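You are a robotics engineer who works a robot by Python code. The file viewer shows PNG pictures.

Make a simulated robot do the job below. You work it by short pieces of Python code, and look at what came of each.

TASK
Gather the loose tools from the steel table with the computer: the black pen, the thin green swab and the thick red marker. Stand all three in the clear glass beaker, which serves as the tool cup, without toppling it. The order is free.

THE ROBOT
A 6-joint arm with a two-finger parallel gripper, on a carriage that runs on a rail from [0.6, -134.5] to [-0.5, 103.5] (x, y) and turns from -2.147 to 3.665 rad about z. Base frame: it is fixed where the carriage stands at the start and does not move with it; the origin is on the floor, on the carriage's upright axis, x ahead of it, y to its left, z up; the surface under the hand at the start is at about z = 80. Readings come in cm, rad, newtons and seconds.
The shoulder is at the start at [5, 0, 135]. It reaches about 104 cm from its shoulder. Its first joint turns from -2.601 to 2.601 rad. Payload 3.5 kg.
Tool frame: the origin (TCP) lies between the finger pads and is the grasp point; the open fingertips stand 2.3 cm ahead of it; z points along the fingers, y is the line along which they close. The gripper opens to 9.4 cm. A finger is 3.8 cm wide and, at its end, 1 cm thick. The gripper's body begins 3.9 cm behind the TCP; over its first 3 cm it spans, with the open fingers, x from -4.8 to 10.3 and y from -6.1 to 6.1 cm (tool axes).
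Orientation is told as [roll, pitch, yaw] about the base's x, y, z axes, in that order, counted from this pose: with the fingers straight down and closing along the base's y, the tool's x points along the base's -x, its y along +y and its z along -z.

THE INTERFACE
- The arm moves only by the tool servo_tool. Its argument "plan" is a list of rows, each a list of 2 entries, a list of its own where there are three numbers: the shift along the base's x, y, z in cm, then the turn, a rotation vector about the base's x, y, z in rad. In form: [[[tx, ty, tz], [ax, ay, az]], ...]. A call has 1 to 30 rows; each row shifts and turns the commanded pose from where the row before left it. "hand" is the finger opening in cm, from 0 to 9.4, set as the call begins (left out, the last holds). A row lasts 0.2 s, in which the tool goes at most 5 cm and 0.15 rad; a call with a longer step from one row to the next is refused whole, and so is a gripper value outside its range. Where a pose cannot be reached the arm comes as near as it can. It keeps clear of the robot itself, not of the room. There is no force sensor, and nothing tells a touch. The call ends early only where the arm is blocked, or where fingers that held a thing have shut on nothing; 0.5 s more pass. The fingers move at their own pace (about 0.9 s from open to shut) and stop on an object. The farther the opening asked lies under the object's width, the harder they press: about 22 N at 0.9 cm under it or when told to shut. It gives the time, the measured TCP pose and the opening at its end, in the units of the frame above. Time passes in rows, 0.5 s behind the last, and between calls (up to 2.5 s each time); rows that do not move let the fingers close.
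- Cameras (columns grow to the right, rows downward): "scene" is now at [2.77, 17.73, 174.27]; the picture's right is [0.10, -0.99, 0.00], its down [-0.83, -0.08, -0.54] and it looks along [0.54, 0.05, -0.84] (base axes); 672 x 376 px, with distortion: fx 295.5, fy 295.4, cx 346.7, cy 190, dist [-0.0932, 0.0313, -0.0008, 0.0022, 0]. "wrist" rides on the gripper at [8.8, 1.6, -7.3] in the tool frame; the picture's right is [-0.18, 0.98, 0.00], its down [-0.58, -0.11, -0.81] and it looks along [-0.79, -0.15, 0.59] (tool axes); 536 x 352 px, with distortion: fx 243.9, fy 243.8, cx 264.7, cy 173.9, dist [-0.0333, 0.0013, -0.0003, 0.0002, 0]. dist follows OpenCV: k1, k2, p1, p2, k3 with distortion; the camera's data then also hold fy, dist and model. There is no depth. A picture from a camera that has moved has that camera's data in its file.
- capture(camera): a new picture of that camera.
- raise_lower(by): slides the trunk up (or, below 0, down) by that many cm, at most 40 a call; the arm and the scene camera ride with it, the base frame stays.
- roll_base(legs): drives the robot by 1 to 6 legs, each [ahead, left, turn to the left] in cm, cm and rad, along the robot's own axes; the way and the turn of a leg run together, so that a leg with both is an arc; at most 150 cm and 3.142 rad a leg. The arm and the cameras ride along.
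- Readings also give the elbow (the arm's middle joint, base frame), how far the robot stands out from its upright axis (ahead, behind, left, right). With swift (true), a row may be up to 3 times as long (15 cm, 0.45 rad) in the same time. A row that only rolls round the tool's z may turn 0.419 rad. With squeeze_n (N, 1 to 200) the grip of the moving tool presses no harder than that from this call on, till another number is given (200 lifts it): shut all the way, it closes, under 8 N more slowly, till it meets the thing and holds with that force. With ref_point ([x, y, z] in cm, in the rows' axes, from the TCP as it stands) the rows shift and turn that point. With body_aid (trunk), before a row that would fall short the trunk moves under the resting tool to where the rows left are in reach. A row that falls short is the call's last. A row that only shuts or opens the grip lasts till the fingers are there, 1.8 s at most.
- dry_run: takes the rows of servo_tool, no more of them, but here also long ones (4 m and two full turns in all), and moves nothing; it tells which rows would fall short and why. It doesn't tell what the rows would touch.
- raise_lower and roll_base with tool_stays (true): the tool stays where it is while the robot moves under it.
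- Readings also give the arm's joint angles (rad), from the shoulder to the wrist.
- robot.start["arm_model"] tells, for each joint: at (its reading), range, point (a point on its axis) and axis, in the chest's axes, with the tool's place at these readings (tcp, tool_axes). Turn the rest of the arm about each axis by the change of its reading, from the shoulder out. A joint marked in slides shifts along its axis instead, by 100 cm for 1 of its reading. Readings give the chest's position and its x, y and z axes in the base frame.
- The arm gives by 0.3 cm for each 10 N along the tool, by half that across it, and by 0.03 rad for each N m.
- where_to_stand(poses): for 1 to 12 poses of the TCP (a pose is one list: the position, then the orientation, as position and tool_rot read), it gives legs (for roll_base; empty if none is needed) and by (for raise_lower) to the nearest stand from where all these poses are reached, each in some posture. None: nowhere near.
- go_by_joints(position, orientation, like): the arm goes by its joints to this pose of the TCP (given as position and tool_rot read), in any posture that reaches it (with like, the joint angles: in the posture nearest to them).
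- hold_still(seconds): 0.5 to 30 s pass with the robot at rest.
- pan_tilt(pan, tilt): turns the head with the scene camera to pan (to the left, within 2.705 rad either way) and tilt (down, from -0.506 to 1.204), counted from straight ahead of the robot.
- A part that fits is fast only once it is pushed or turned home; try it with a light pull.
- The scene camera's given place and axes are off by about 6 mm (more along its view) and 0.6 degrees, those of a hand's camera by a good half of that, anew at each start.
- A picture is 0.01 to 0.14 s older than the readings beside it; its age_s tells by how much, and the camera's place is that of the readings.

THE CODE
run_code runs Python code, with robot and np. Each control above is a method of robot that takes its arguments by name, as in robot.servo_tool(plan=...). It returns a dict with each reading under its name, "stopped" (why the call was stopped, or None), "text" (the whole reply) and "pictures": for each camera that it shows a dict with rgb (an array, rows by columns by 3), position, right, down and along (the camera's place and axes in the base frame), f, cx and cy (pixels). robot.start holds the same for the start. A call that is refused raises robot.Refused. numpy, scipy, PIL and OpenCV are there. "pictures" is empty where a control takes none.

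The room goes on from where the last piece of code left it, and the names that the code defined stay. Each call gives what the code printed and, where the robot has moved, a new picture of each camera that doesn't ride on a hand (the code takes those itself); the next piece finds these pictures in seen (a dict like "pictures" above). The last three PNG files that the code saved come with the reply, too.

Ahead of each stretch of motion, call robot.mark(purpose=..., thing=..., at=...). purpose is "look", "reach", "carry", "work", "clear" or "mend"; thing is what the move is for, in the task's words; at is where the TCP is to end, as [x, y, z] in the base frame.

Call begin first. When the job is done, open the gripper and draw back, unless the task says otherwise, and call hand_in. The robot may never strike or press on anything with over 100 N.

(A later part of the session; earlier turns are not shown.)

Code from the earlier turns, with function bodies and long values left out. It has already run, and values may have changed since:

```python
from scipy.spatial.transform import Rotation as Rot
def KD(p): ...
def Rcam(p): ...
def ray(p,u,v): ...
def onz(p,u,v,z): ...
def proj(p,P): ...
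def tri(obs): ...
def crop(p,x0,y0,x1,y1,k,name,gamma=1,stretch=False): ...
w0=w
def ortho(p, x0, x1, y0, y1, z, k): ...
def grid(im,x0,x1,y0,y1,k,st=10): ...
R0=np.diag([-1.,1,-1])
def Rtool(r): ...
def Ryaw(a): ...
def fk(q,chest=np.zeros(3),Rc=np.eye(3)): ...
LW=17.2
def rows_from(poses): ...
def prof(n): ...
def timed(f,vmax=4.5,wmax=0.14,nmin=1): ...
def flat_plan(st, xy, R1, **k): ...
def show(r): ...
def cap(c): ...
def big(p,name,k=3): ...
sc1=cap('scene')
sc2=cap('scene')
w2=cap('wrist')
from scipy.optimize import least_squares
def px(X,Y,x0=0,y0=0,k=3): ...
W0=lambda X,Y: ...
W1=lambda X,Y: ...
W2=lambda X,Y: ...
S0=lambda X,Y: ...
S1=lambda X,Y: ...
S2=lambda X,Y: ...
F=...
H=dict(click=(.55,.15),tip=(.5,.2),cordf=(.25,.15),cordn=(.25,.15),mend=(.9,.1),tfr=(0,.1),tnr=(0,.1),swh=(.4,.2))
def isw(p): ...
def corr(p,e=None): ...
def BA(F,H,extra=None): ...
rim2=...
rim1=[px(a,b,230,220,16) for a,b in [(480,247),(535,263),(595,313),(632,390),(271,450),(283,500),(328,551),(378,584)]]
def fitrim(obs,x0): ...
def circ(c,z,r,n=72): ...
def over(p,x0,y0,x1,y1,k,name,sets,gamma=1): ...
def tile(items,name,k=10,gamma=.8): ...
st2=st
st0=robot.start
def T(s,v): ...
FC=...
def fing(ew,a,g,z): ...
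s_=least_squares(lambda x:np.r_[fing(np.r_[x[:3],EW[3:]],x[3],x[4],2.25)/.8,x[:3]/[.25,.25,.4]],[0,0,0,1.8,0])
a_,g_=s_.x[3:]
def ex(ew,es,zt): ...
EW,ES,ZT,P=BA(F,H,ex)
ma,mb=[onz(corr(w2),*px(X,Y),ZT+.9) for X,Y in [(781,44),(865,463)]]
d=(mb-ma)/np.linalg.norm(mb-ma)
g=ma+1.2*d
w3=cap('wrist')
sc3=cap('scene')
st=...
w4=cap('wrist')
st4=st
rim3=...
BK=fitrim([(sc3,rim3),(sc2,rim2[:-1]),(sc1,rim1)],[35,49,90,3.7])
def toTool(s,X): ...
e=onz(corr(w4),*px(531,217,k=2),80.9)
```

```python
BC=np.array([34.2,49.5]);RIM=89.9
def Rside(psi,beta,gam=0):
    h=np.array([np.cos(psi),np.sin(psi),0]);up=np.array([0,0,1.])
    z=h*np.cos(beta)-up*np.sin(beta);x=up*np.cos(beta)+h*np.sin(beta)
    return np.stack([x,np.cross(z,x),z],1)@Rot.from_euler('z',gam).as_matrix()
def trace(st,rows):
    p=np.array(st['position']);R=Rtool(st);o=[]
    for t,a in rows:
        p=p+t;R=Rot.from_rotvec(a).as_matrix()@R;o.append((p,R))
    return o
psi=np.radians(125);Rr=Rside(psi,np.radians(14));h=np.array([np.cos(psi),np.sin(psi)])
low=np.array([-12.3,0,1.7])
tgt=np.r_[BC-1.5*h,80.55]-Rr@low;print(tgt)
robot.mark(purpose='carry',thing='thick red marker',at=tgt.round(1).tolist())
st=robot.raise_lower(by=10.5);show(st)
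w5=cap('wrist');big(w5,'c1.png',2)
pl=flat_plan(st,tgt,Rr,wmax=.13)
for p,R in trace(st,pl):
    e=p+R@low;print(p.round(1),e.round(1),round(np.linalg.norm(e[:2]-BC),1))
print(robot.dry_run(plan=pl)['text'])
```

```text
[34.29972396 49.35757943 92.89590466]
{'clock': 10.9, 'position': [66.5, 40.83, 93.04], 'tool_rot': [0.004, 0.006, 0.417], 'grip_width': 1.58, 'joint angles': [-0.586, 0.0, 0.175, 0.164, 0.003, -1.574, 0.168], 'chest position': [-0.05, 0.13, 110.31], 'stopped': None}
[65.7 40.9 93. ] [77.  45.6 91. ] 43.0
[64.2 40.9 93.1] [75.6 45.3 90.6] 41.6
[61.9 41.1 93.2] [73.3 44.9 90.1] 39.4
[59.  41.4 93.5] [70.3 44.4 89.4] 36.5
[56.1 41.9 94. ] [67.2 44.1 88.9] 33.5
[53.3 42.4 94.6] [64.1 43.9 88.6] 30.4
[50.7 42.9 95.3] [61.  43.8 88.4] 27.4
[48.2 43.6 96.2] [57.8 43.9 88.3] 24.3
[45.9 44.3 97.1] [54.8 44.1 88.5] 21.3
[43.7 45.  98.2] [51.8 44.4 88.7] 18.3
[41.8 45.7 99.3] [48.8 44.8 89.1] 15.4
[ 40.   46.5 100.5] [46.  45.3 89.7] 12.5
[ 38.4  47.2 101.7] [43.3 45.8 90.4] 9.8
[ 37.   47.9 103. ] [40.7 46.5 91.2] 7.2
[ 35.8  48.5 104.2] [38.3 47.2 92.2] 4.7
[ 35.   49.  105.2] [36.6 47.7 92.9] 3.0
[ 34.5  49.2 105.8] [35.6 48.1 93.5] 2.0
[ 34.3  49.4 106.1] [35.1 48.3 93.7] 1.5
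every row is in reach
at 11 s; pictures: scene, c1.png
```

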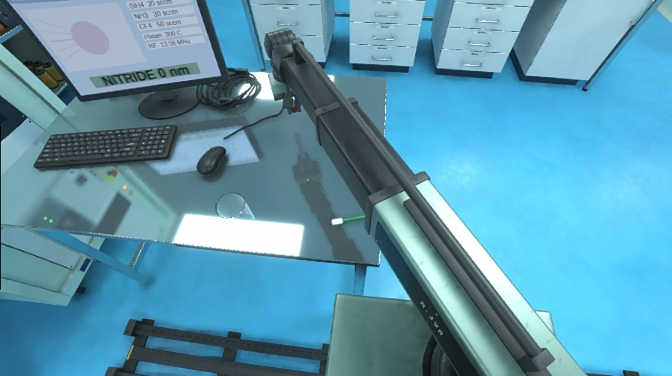

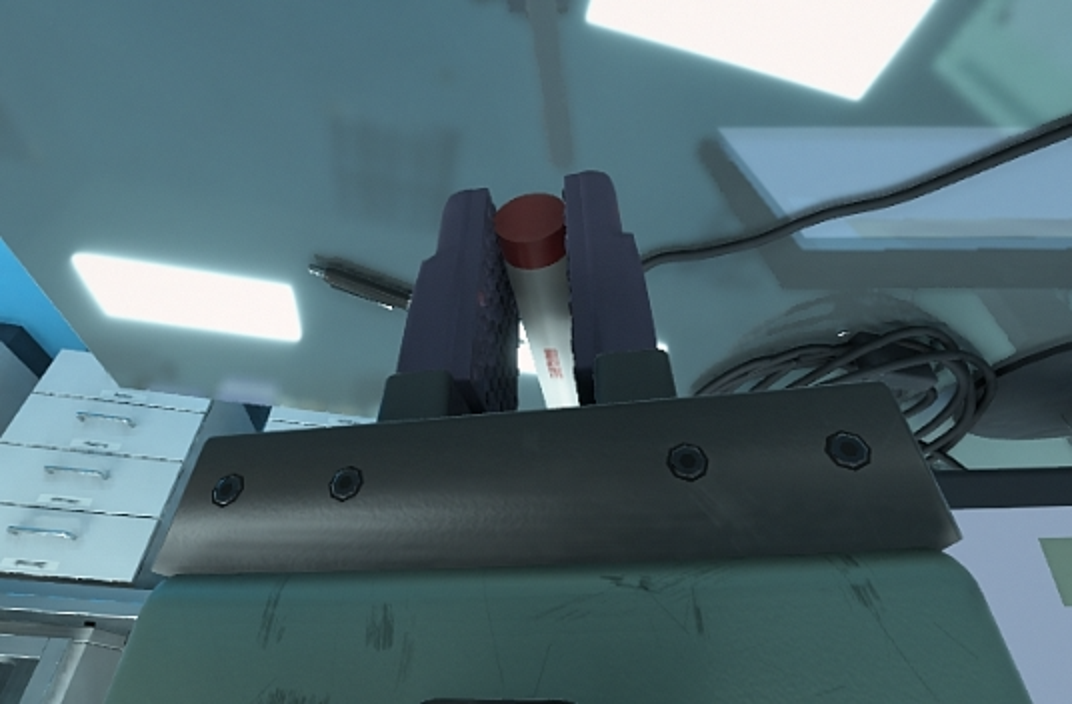

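```python
st=robot.servo_tool(plan=pl);show(st)
sc6=cap('scene');w6=cap('wrist');st6=st
line=lambda s,a,b,n=15:np.array([T(s,np.array(a)+(np.array(b)-np.array(a))*t) for t in np.linspace(0,1,n)])
over(sc6,150,110,290,240,9,'c1.png',[circ(BC,RIM,3.45,36),line(st,[1.5,0,1.7],low)])
over(w6,0,0,536,352,3,'c2.png',[circ(BC,RIM,3.45),line(st,[1.5,0,1.7],low)])
print(T(st,low))
```

```text
{'clock': 14.8, 'position': [34.2, 49.32, 106.05], 'tool_rot': [0.033, 1.322, -0.925], 'grip_width': 1.58, 'joint angles': [-0.745, 0.0, 0.07, 0.059, 1.318, -1.443, 1.595], 'chest position': [-0.06, 0.13, 110.32], 'stopped': None}
[35.07650731 48.25009287 93.7103471 ]
at 15 s; pictures: scene, c1.png, c2.png
```

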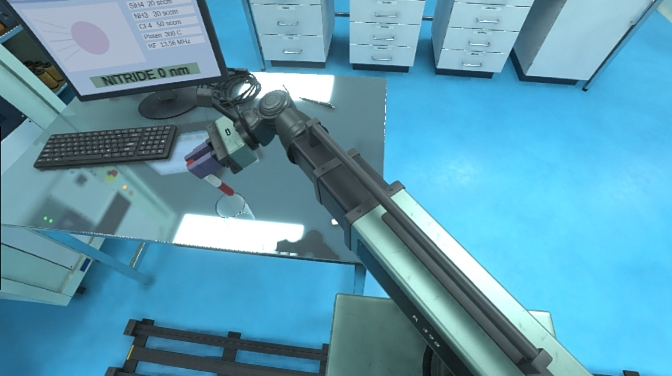

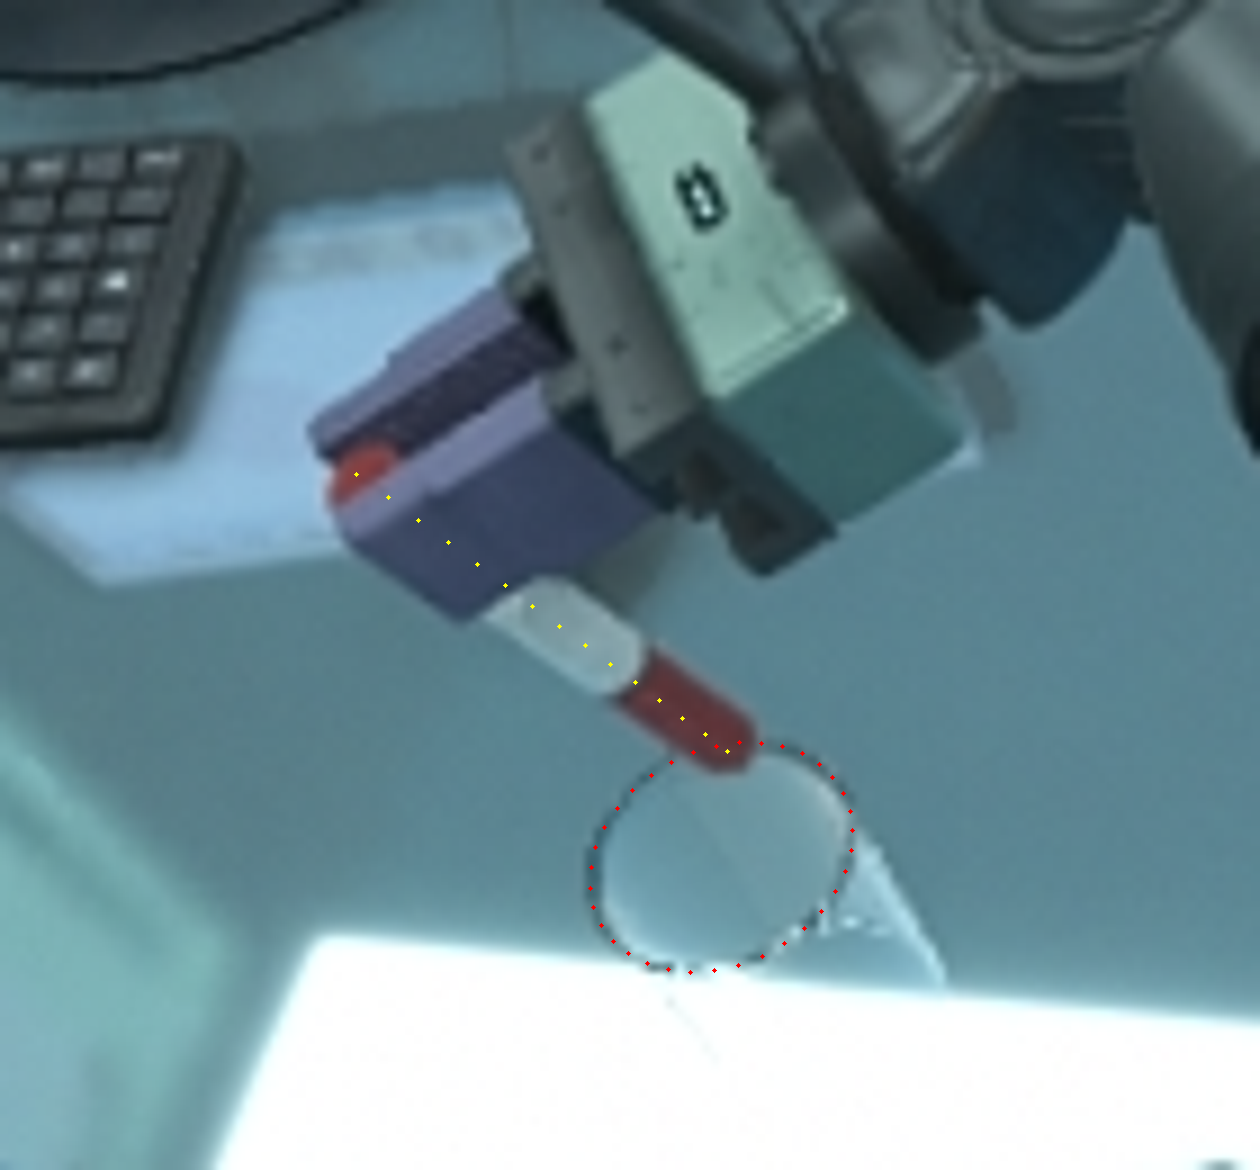

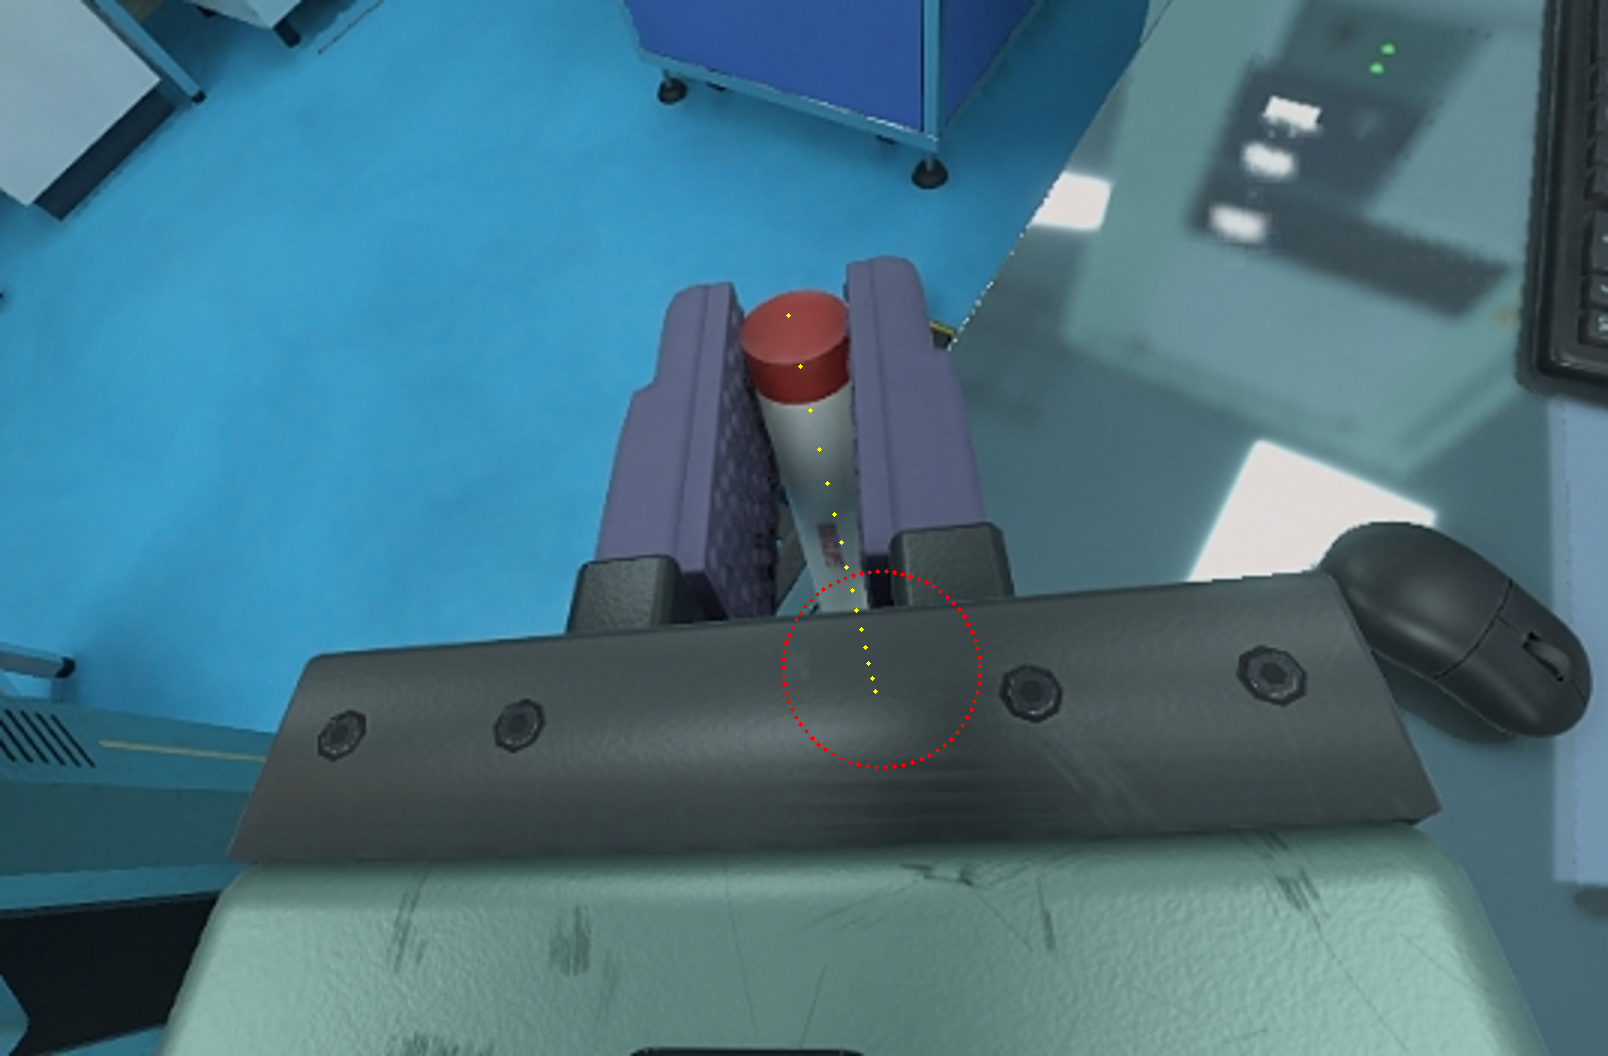

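```python
st=robot.raise_lower(by=80.62-T(st,low)[2]);show(st);print(T(st,low))
sc7=cap('scene');w7=cap('wrist');st7=st
over(sc7,160,105,290,225,10,'c1.png',[circ(BC,RIM,3.45,36),line(st,[1.5,0,1.7],low),circ(BC,80.3,3.3,36)])
over(w7,130,60,430,260,5,'c2.png',[circ(BC,RIM,3.45),line(st,[1.5,0,1.7],low)])
```

```text
{'clock': 16.6, 'position': [34.24, 49.42, 92.83], 'tool_rot': [0.005, 1.321, -0.952], 'grip_width': 1.58, 'joint angles': [-0.745, 0.0, 0.07, 0.059, 1.319, -1.445, 1.602], 'chest position': [0.0, 0.02, 97.04], 'stopped': None}
[35.05518725 48.28987801 80.49151168]
at 17 s; pictures: scene, c1.png, c2.png
```

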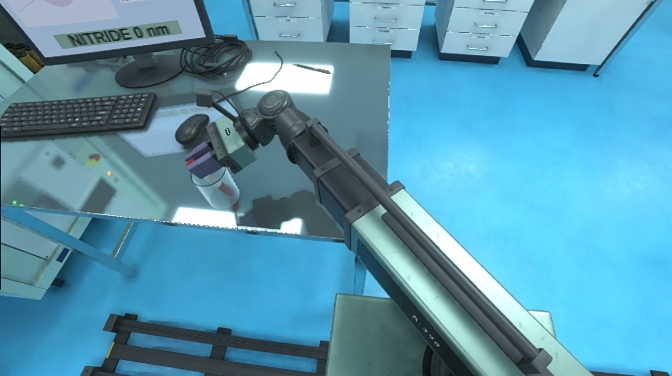

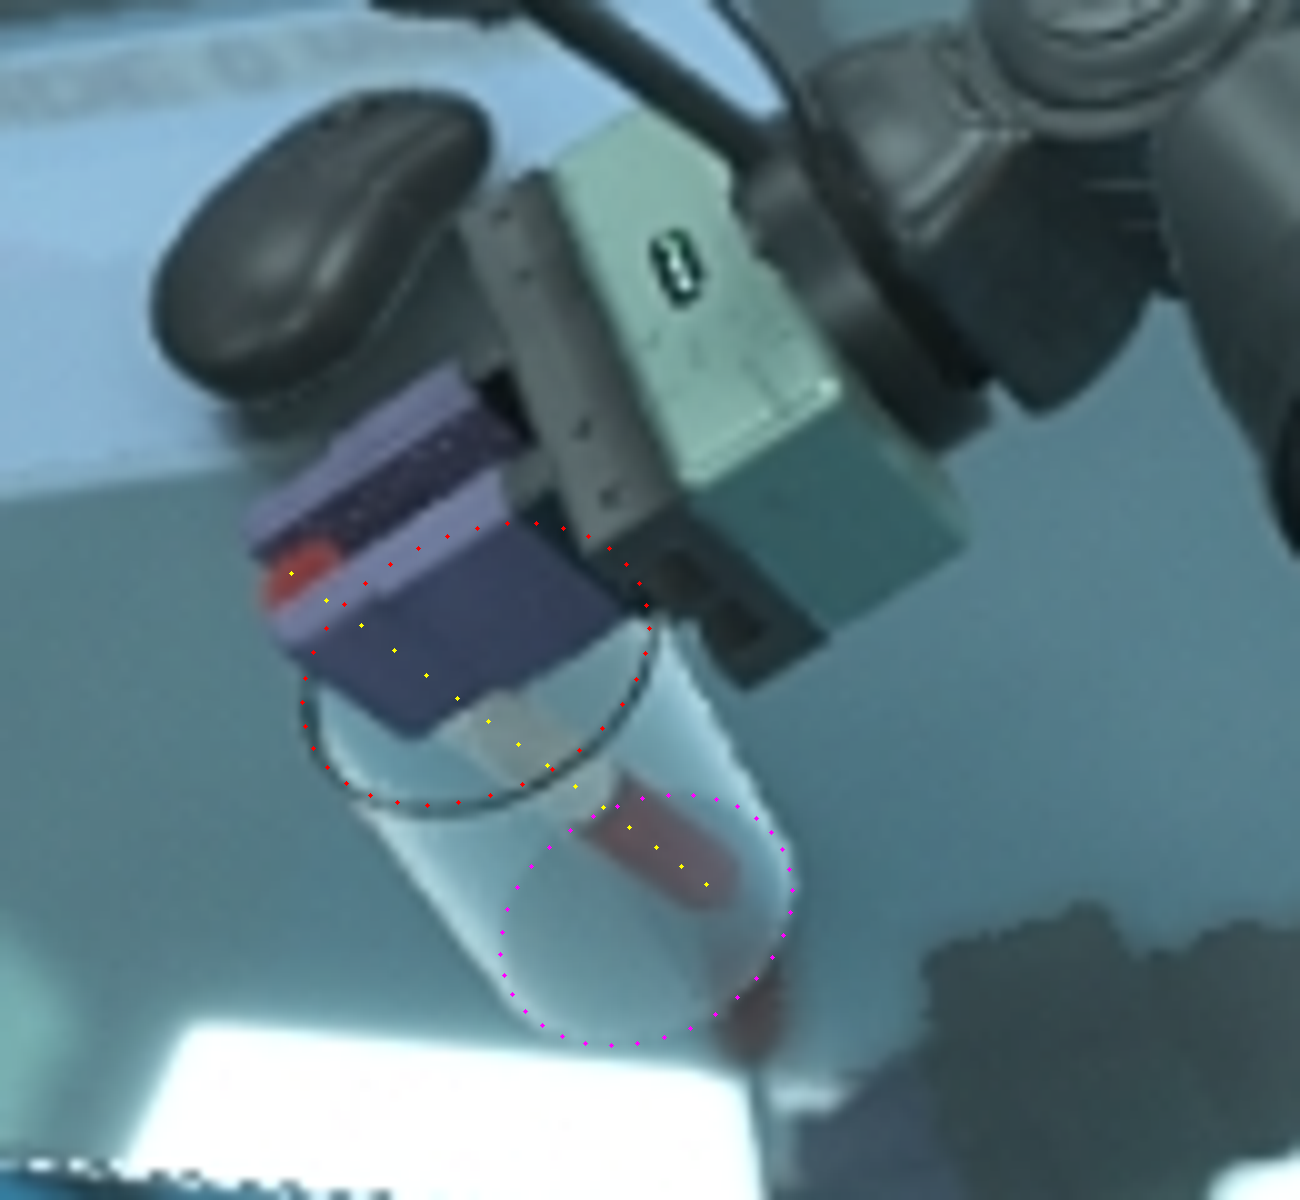

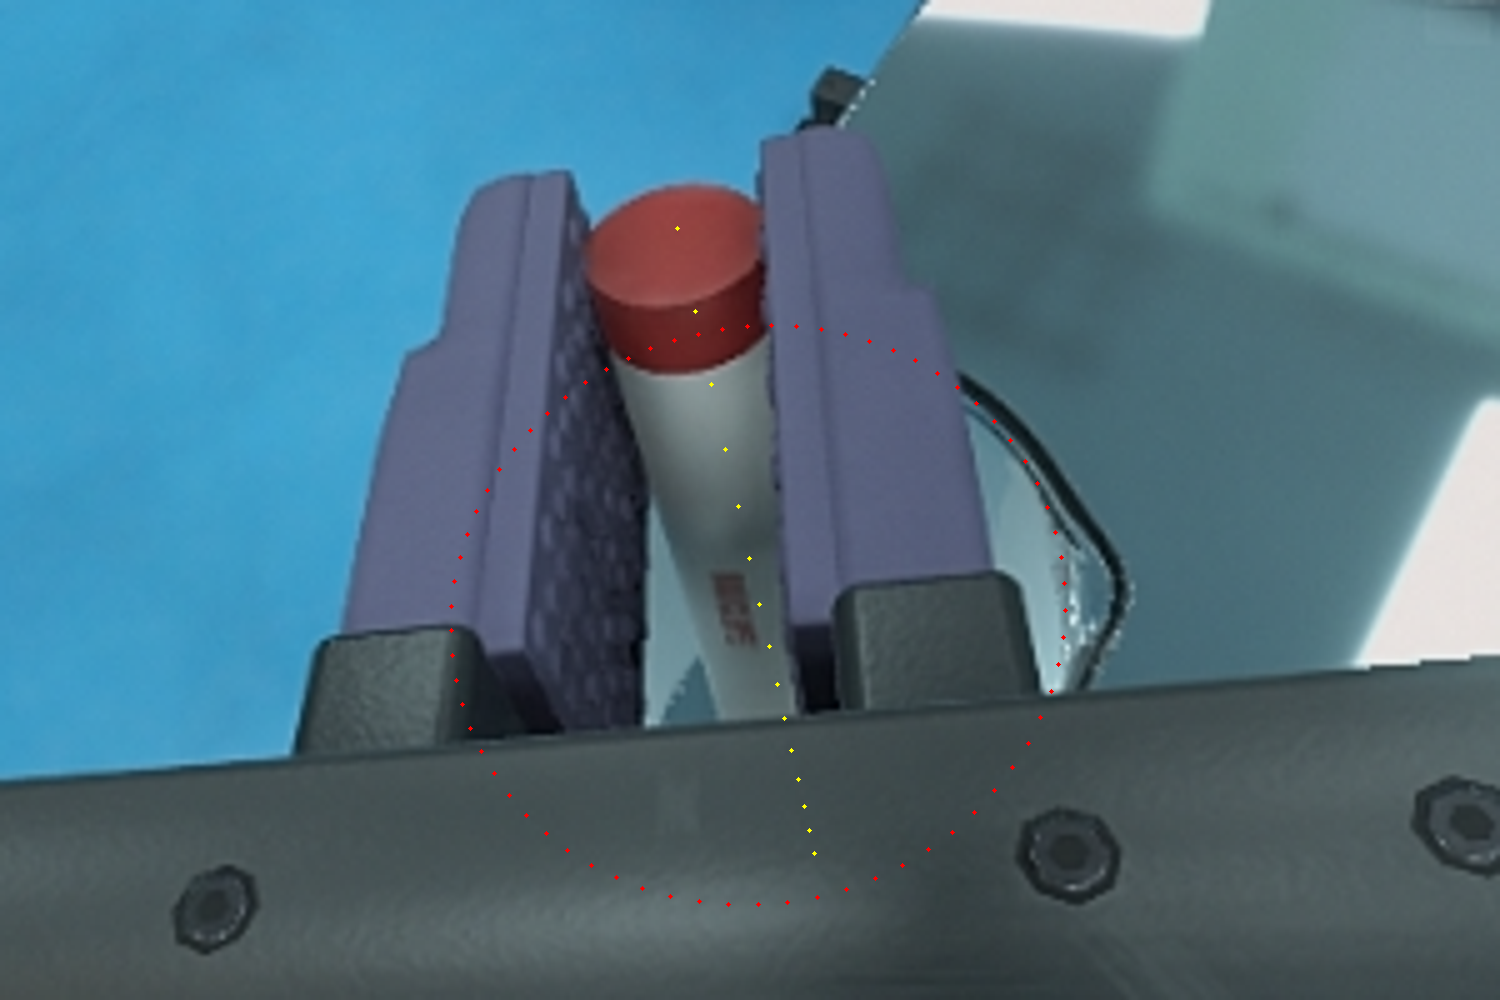

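```python
robot.mark(purpose='clear',thing='thick red marker',at=[34.2,49.4,103.3])
st=robot.servo_tool(plan=[[[0,0,0],[0,0,0]]],hand=2.9);show(st)
w8=cap('wrist')
st=robot.raise_lower(by=10.5);show(st)
sc9=cap('scene');w9=cap('wrist')
over(w8,130,30,430,230,4,'c1.png',[circ(BC,RIM,3.45)])
over(sc9,170,140,280,240,11,'c2.png',[circ(BC,RIM,3.45,36),circ(BC,80.3,3.3,36)])
over(w9,130,60,430,260,4,'c3.png',[circ(BC,RIM,3.45)])
```

```text
{'clock': 17.4, 'position': [34.21, 49.42, 92.89], 'tool_rot': [0.005, 1.322, -0.95], 'grip_width': 2.96, 'joint angles': [-0.745, 0.0, 0.07, 0.059, 1.318, -1.445, 1.602], 'chest position': [0.03, -0.13, 97.28], 'stopped': None}
{'clock': 18.9, 'position': [34.27, 49.35, 103.53], 'tool_rot': [0.005, 1.322, -0.95], 'grip_width': 2.96, 'joint angles': [-0.745, 0.0, 0.07, 0.059, 1.319, -1.445, 1.602], 'chest position': [-0.02, 0.02, 107.77], 'stopped': None}
at 19 s; pictures: scene, c1.png, c2.png, c3.png
```

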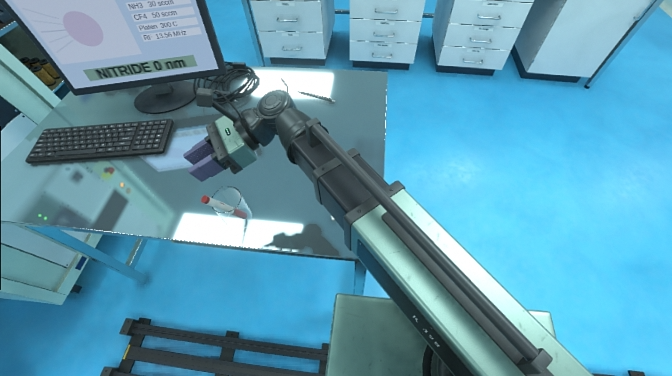

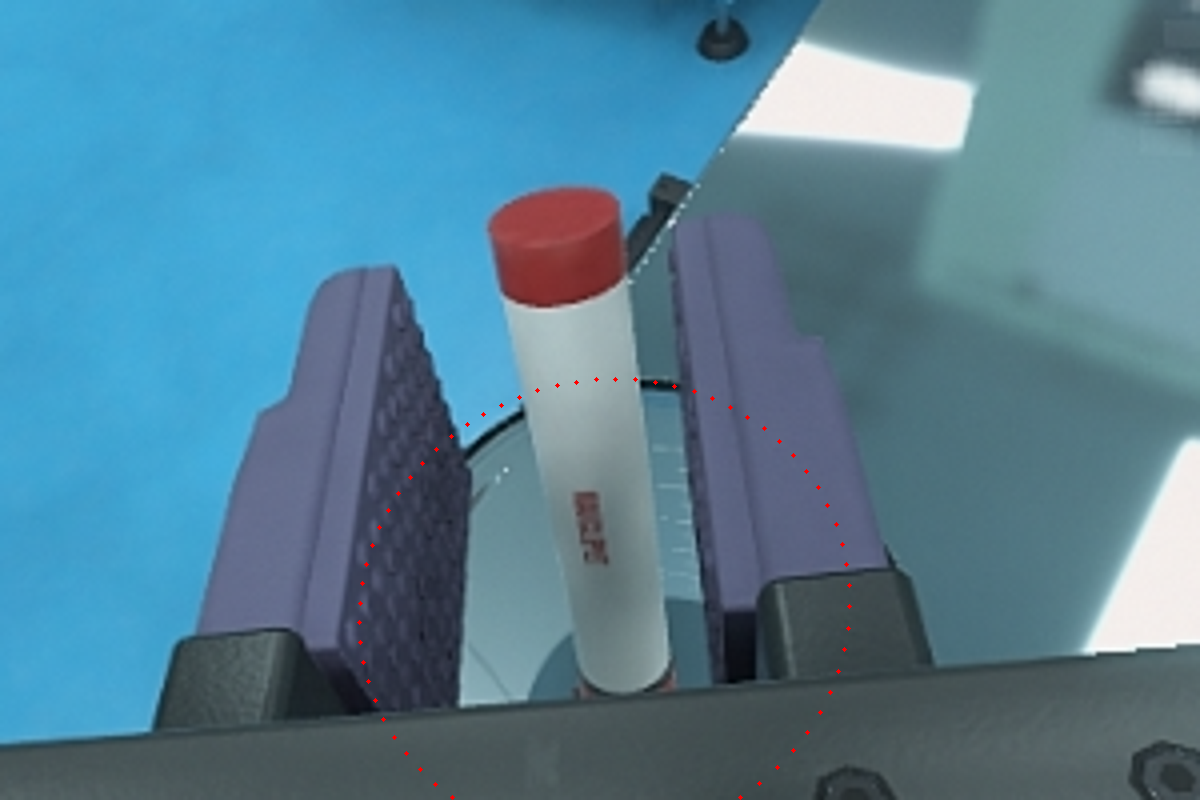

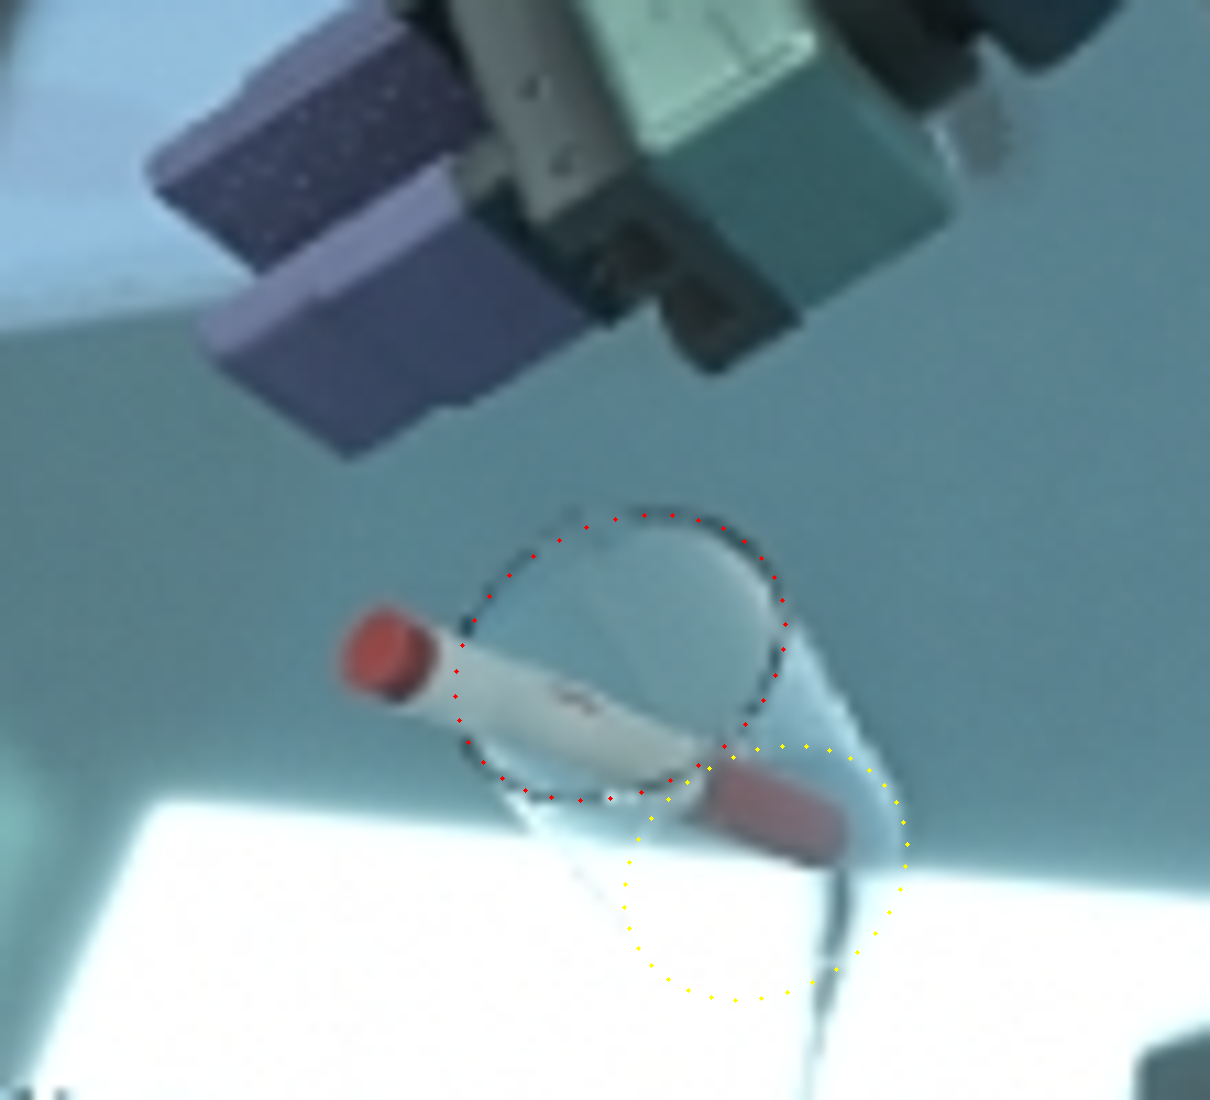

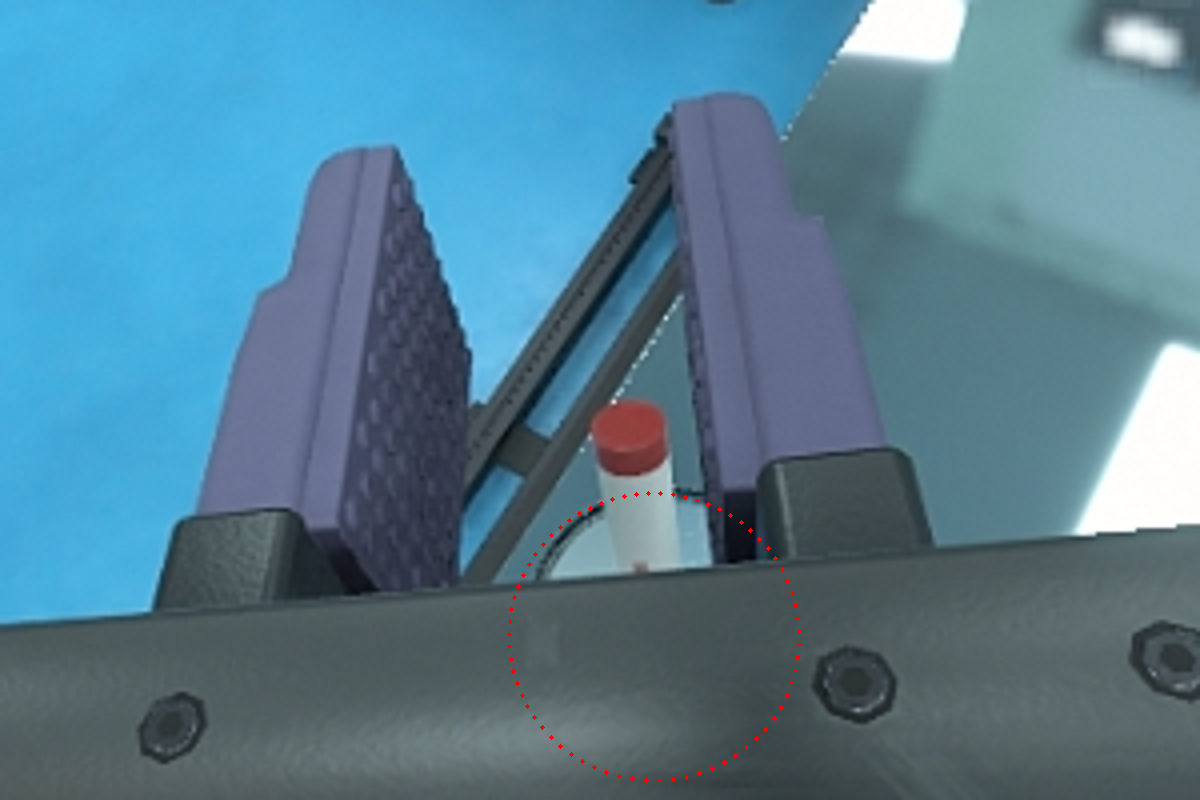

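```python
rim8=[px(a,b,130,30,4) for a,b in [(470,453),(495,431),(520,415),(645,384),(672,386)]]
rim9=[px(a,b,130,60,4) for a,b in [(540,572),(560,538),(595,510),(680,493),(700,496)]]
rim7=[px(a,b,130,60,5) for a,b in [(965,380),(1000,410)]]
BK=fitrim([(sc3,rim3),(sc2,rim2[:-1]),(sc1,rim1),(w8,rim8),(w9,rim9),(w7,rim7)],[35,49,90,3.7])
pa,pb=P['click'],P['tip'];d=(pb-pa)/np.linalg.norm(pb-pa);g=pa+1.9*d;yaw=np.arctan2(d[1],d[0]);print(g,yaw)
pl=flat_plan(st,g,Ryaw(yaw),wmax=.145);dr=robot.dry_run(plan=pl)['text'];print(len(pl),dr)
if dr.startswith('every'):
    robot.mark(purpose='reach',thing='black pen',at=[g[0],g[1],82.45])
    st=robot.servo_tool(plan=pl,hand=3.6);show(st)
    w10=cap('wrist');st10=st
    over(w10,0,0,536,352,3,'c1.png',[np.array([pa,pb,g])])
```

```text
[34.41 49.72 89.48  3.48] [ 0.05 -0.   -0.06  0.   -0.06 -0.01  0.04 -0.    0.02 -0.01 -0.04  0.02
  0.03  0.2   0.04 -0.01  0.02  0.02  0.02  0.02  0.06  0.03 -0.06 -0.04
 -0.02 -0.04 -0.07 -0.14 -0.15  0.13 -0.12 -0.09 -0.1   0.09 -0.08 -0.04
 -0.01  0.05  0.06 -0.04  0.05  0.07  0.06  0.06  0.05  0.01]
[80.69373798 32.84686623 80.51267427] 1.2883364355649032
20 would fall short: row 10, 13, 14, 15, 16, 17, 18, 19, 20 (row 10: joint 5 at its end (1 is at the shoulder); short by 3.3 cm and 0.14 rad; another posture of the arm reaches the last pose; with body_aid the robot looks for a place from which the rows are in reach)
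at 19 s; pictures: scene
```

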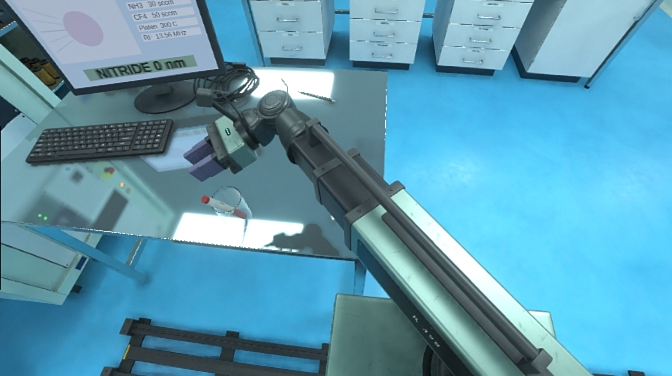

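```python
BC=BK[:2].copy();RIM=89.55
E=lambda ax,a:Rot.from_euler(ax,a).as_matrix()
M0=E('y',-np.pi/2)@R0
def shoulder(s): return np.array(s['chest position'])+5*np.array(s['chest axes'][0])
def wR(a,q): return E('z',a)@E('x',q[0])@E('y',-q[1])@M0@E('z',q[2])
def wik(a,R):
    z=E('z',-a)@R[:,2];q6=-np.arccos(z[0]);q5=np.arctan2(z[1],-z[2])
    D=wR(a,[q5,q6,0]).T@R;return np.array([q5,q6,np.arctan2(D[1,0],D[0,0])])
def joint_plan(st,xy,R1,fc=lambda s:s,fq=lambda s:s,**k):
    p0=np.array(st['position']);Ra=Rtool(st);c0=p0-LW*Ra[:,2];sh=shoulder(st)
    c1=np.r_[np.array(xy)[:2]-LW*R1[:2,2],c0[2]]
    az=lambda c:np.arctan2(c[1]-sh[1],c[0]-sh[0])
    qa,qb=wik(az(c0),Ra),wik(az(c1),R1);print('wrist',qa.round(2),qb.round(2),'radius',np.linalg.norm((c1-sh)[:2]).round(1))
    def f(s):
        c=c0+(c1-c0)*fc(s);R=wR(az(c),qa+(qb-qa)*fq(s));return c+LW*R[:,2],R
    return timed(f,**k)
pl=joint_plan(st,g,Ryaw(yaw),wmax=.145);dr=robot.dry_run(plan=pl)['text'];print(len(pl),dr)
print([p.round(0).tolist() for p,R in trace(st,pl)])
if dr.startswith('every'):
    robot.mark(purpose='reach',thing='black pen',at=[g[0],g[1],82.45])
    st=robot.servo_tool(plan=pl,hand=3.6);show(st)
    w10=cap('wrist');st10=st
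    over(w10,0,0,536,352,3,'c1.png',[np.array([pa,pb,g])])
```

```text
wrist [ 1.32 -1.45  1.6 ] [ 0.   -1.57 -0.88] radius 82.5
23 every row is in reach
[[35.0, 49.0, 103.0], [36.0, 49.0, 103.0], [38.0, 49.0, 102.0], [40.0, 49.0, 101.0], [42.0, 48.0, 100.0], [45.0, 48.0, 99.0], [47.0, 47.0, 98.0], [50.0, 47.0, 97.0], [52.0, 46.0, 96.0], [54.0, 45.0, 95.0], [57.0, 44.0, 95.0], [59.0, 43.0, 94.0], [61.0, 42.0, 93.0], [64.0, 41.0, 93.0], [66.0, 40.0, 92.0], [68.0, 39.0, 92.0], [71.0, 38.0, 91.0], [73.0, 37.0, 91.0], [75.0, 36.0, 91.0], [77.0, 35.0, 91.0], [79.0, 34.0, 91.0], [80.0, 33.0, 91.0], [81.0, 33.0, 91.0]]
{'clock': 24.0, 'position': [80.61, 32.8, 90.38], 'tool_rot': [0.001, -0.002, 1.289], 'grip_width': 3.57, 'joint angles': [-0.408, 0.0, 0.216, 0.208, 0.002, -1.571, -0.88], 'chest position': [0.03, -0.03, 107.59], 'stopped': None}
at 24 s; pictures: scene, c1.png
```

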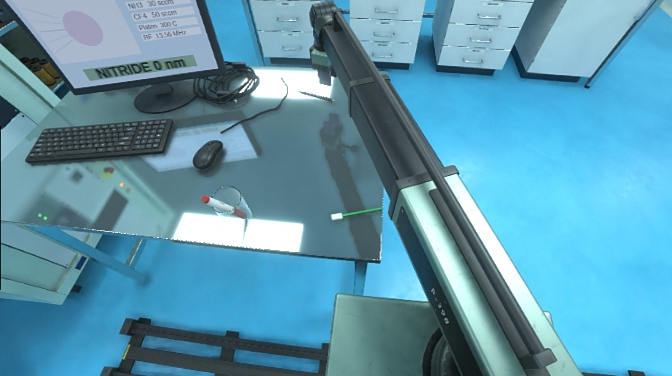

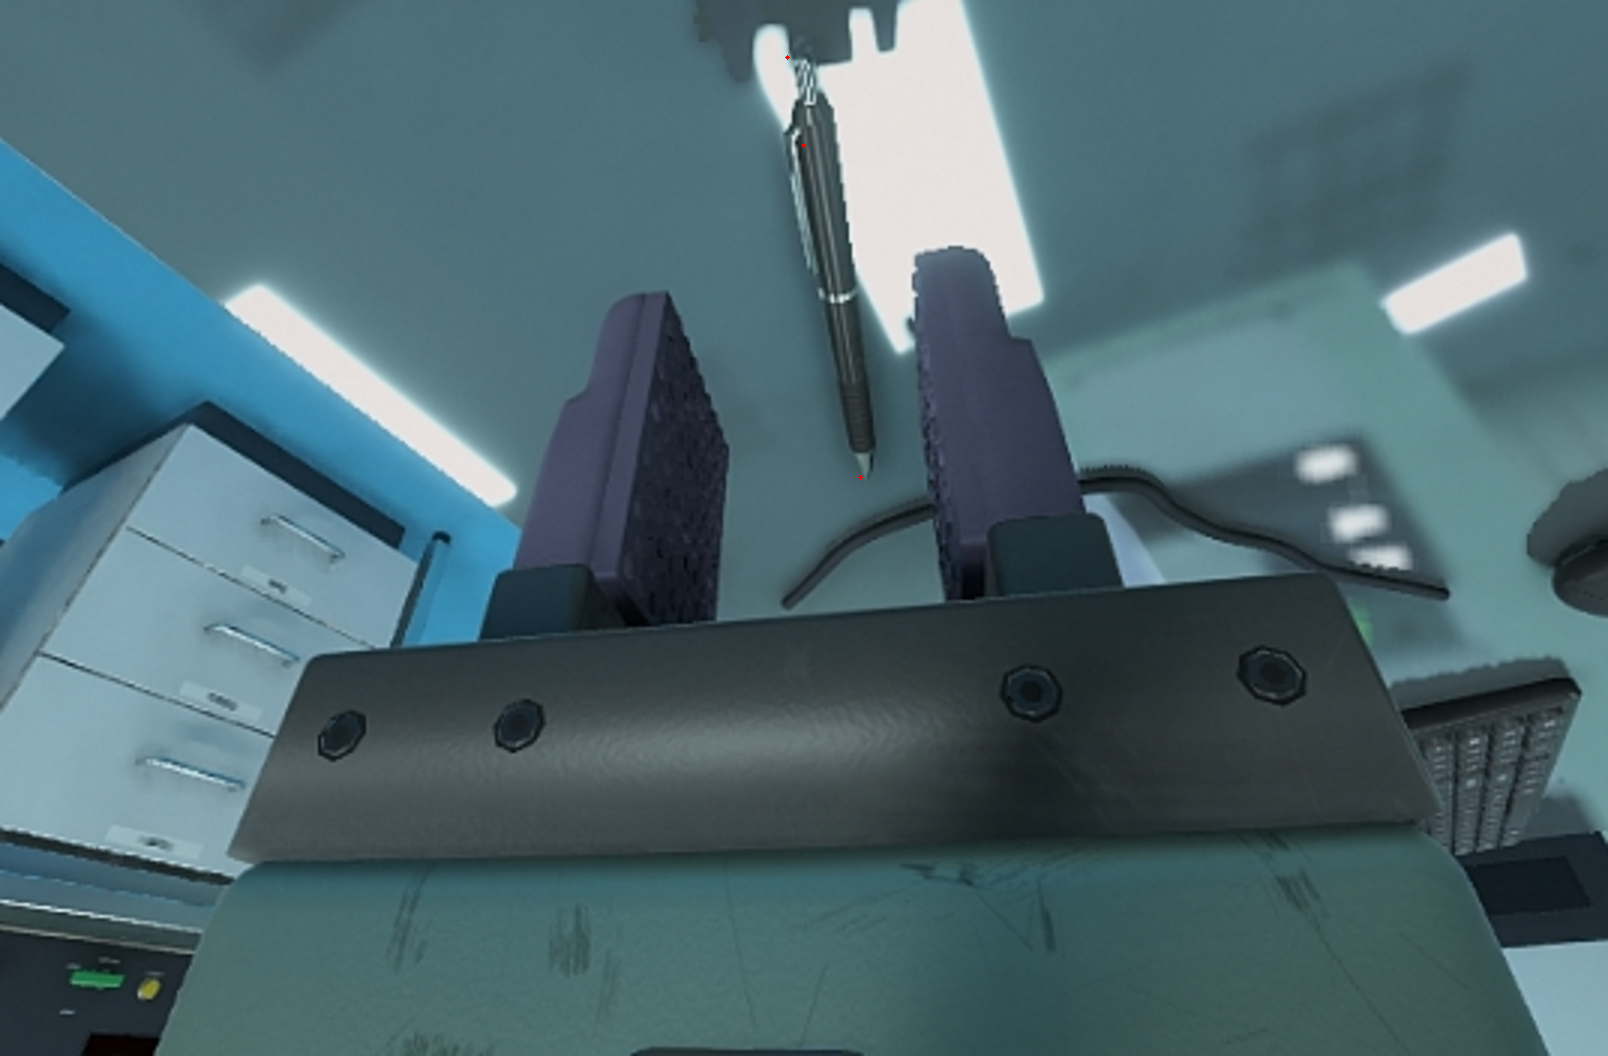

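```python
sc10=seen['scene']
F['click'].append((w10,*px(804,62)));F['tip'].append((w10,*px(867,480)));F['cordf'].append((w10,*px(785,606)));F['cordn'].append((w10,*px(1449,594)))
for n in ('click','tip'): print(toTool(st,onz(corr(w10),*F[n][-1][1:],80.5)))
st=robot.raise_lower(by=82.47-st['position'][2]); show(st)
w11=cap('wrist');st11=st
if st['stopped'] is None:
    st=robot.servo_tool(plan=[[[0,0,0],[0,0,0]]],hand=0); show(st)
w12=cap('wrist');sc12=cap('scene');st12=st
crop(w11,170,50,370,220,5,'c1.png',gamma=.7);crop(w12,170,50,370,220,5,'c2.png',gamma=.7)
over(sc12,170,145,265,225,14,'c3.png',[circ(BC,RIM,3.45,36),circ(BC,80.3,3.3,36)])
```

```text
[1.69286048 0.25415508 9.87689313]
[-12.49472414   0.16003913   9.90517423]
{'clock': 25.4, 'position': [80.65, 32.84, 82.6], 'tool_rot': [0.003, -0.001, 1.289], 'grip_width': 3.57, 'joint angles': [-0.408, 0.0, 0.216, 0.208, 0.002, -1.571, -0.88], 'chest position': [-0.07, -0.05, 99.77], 'stopped': None}
{'clock': 26.1, 'position': [80.67, 32.84, 82.59], 'tool_rot': [0.003, -0.001, 1.289], 'grip_width': 0.92, 'joint angles': [-0.408, 0.0, 0.216, 0.208, 0.002, -1.571, -0.88], 'chest position': [-0.06, -0.05, 99.78], 'stopped': None}
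at 26 s; pictures: scene, c1.png, c2.png, c3.png
```

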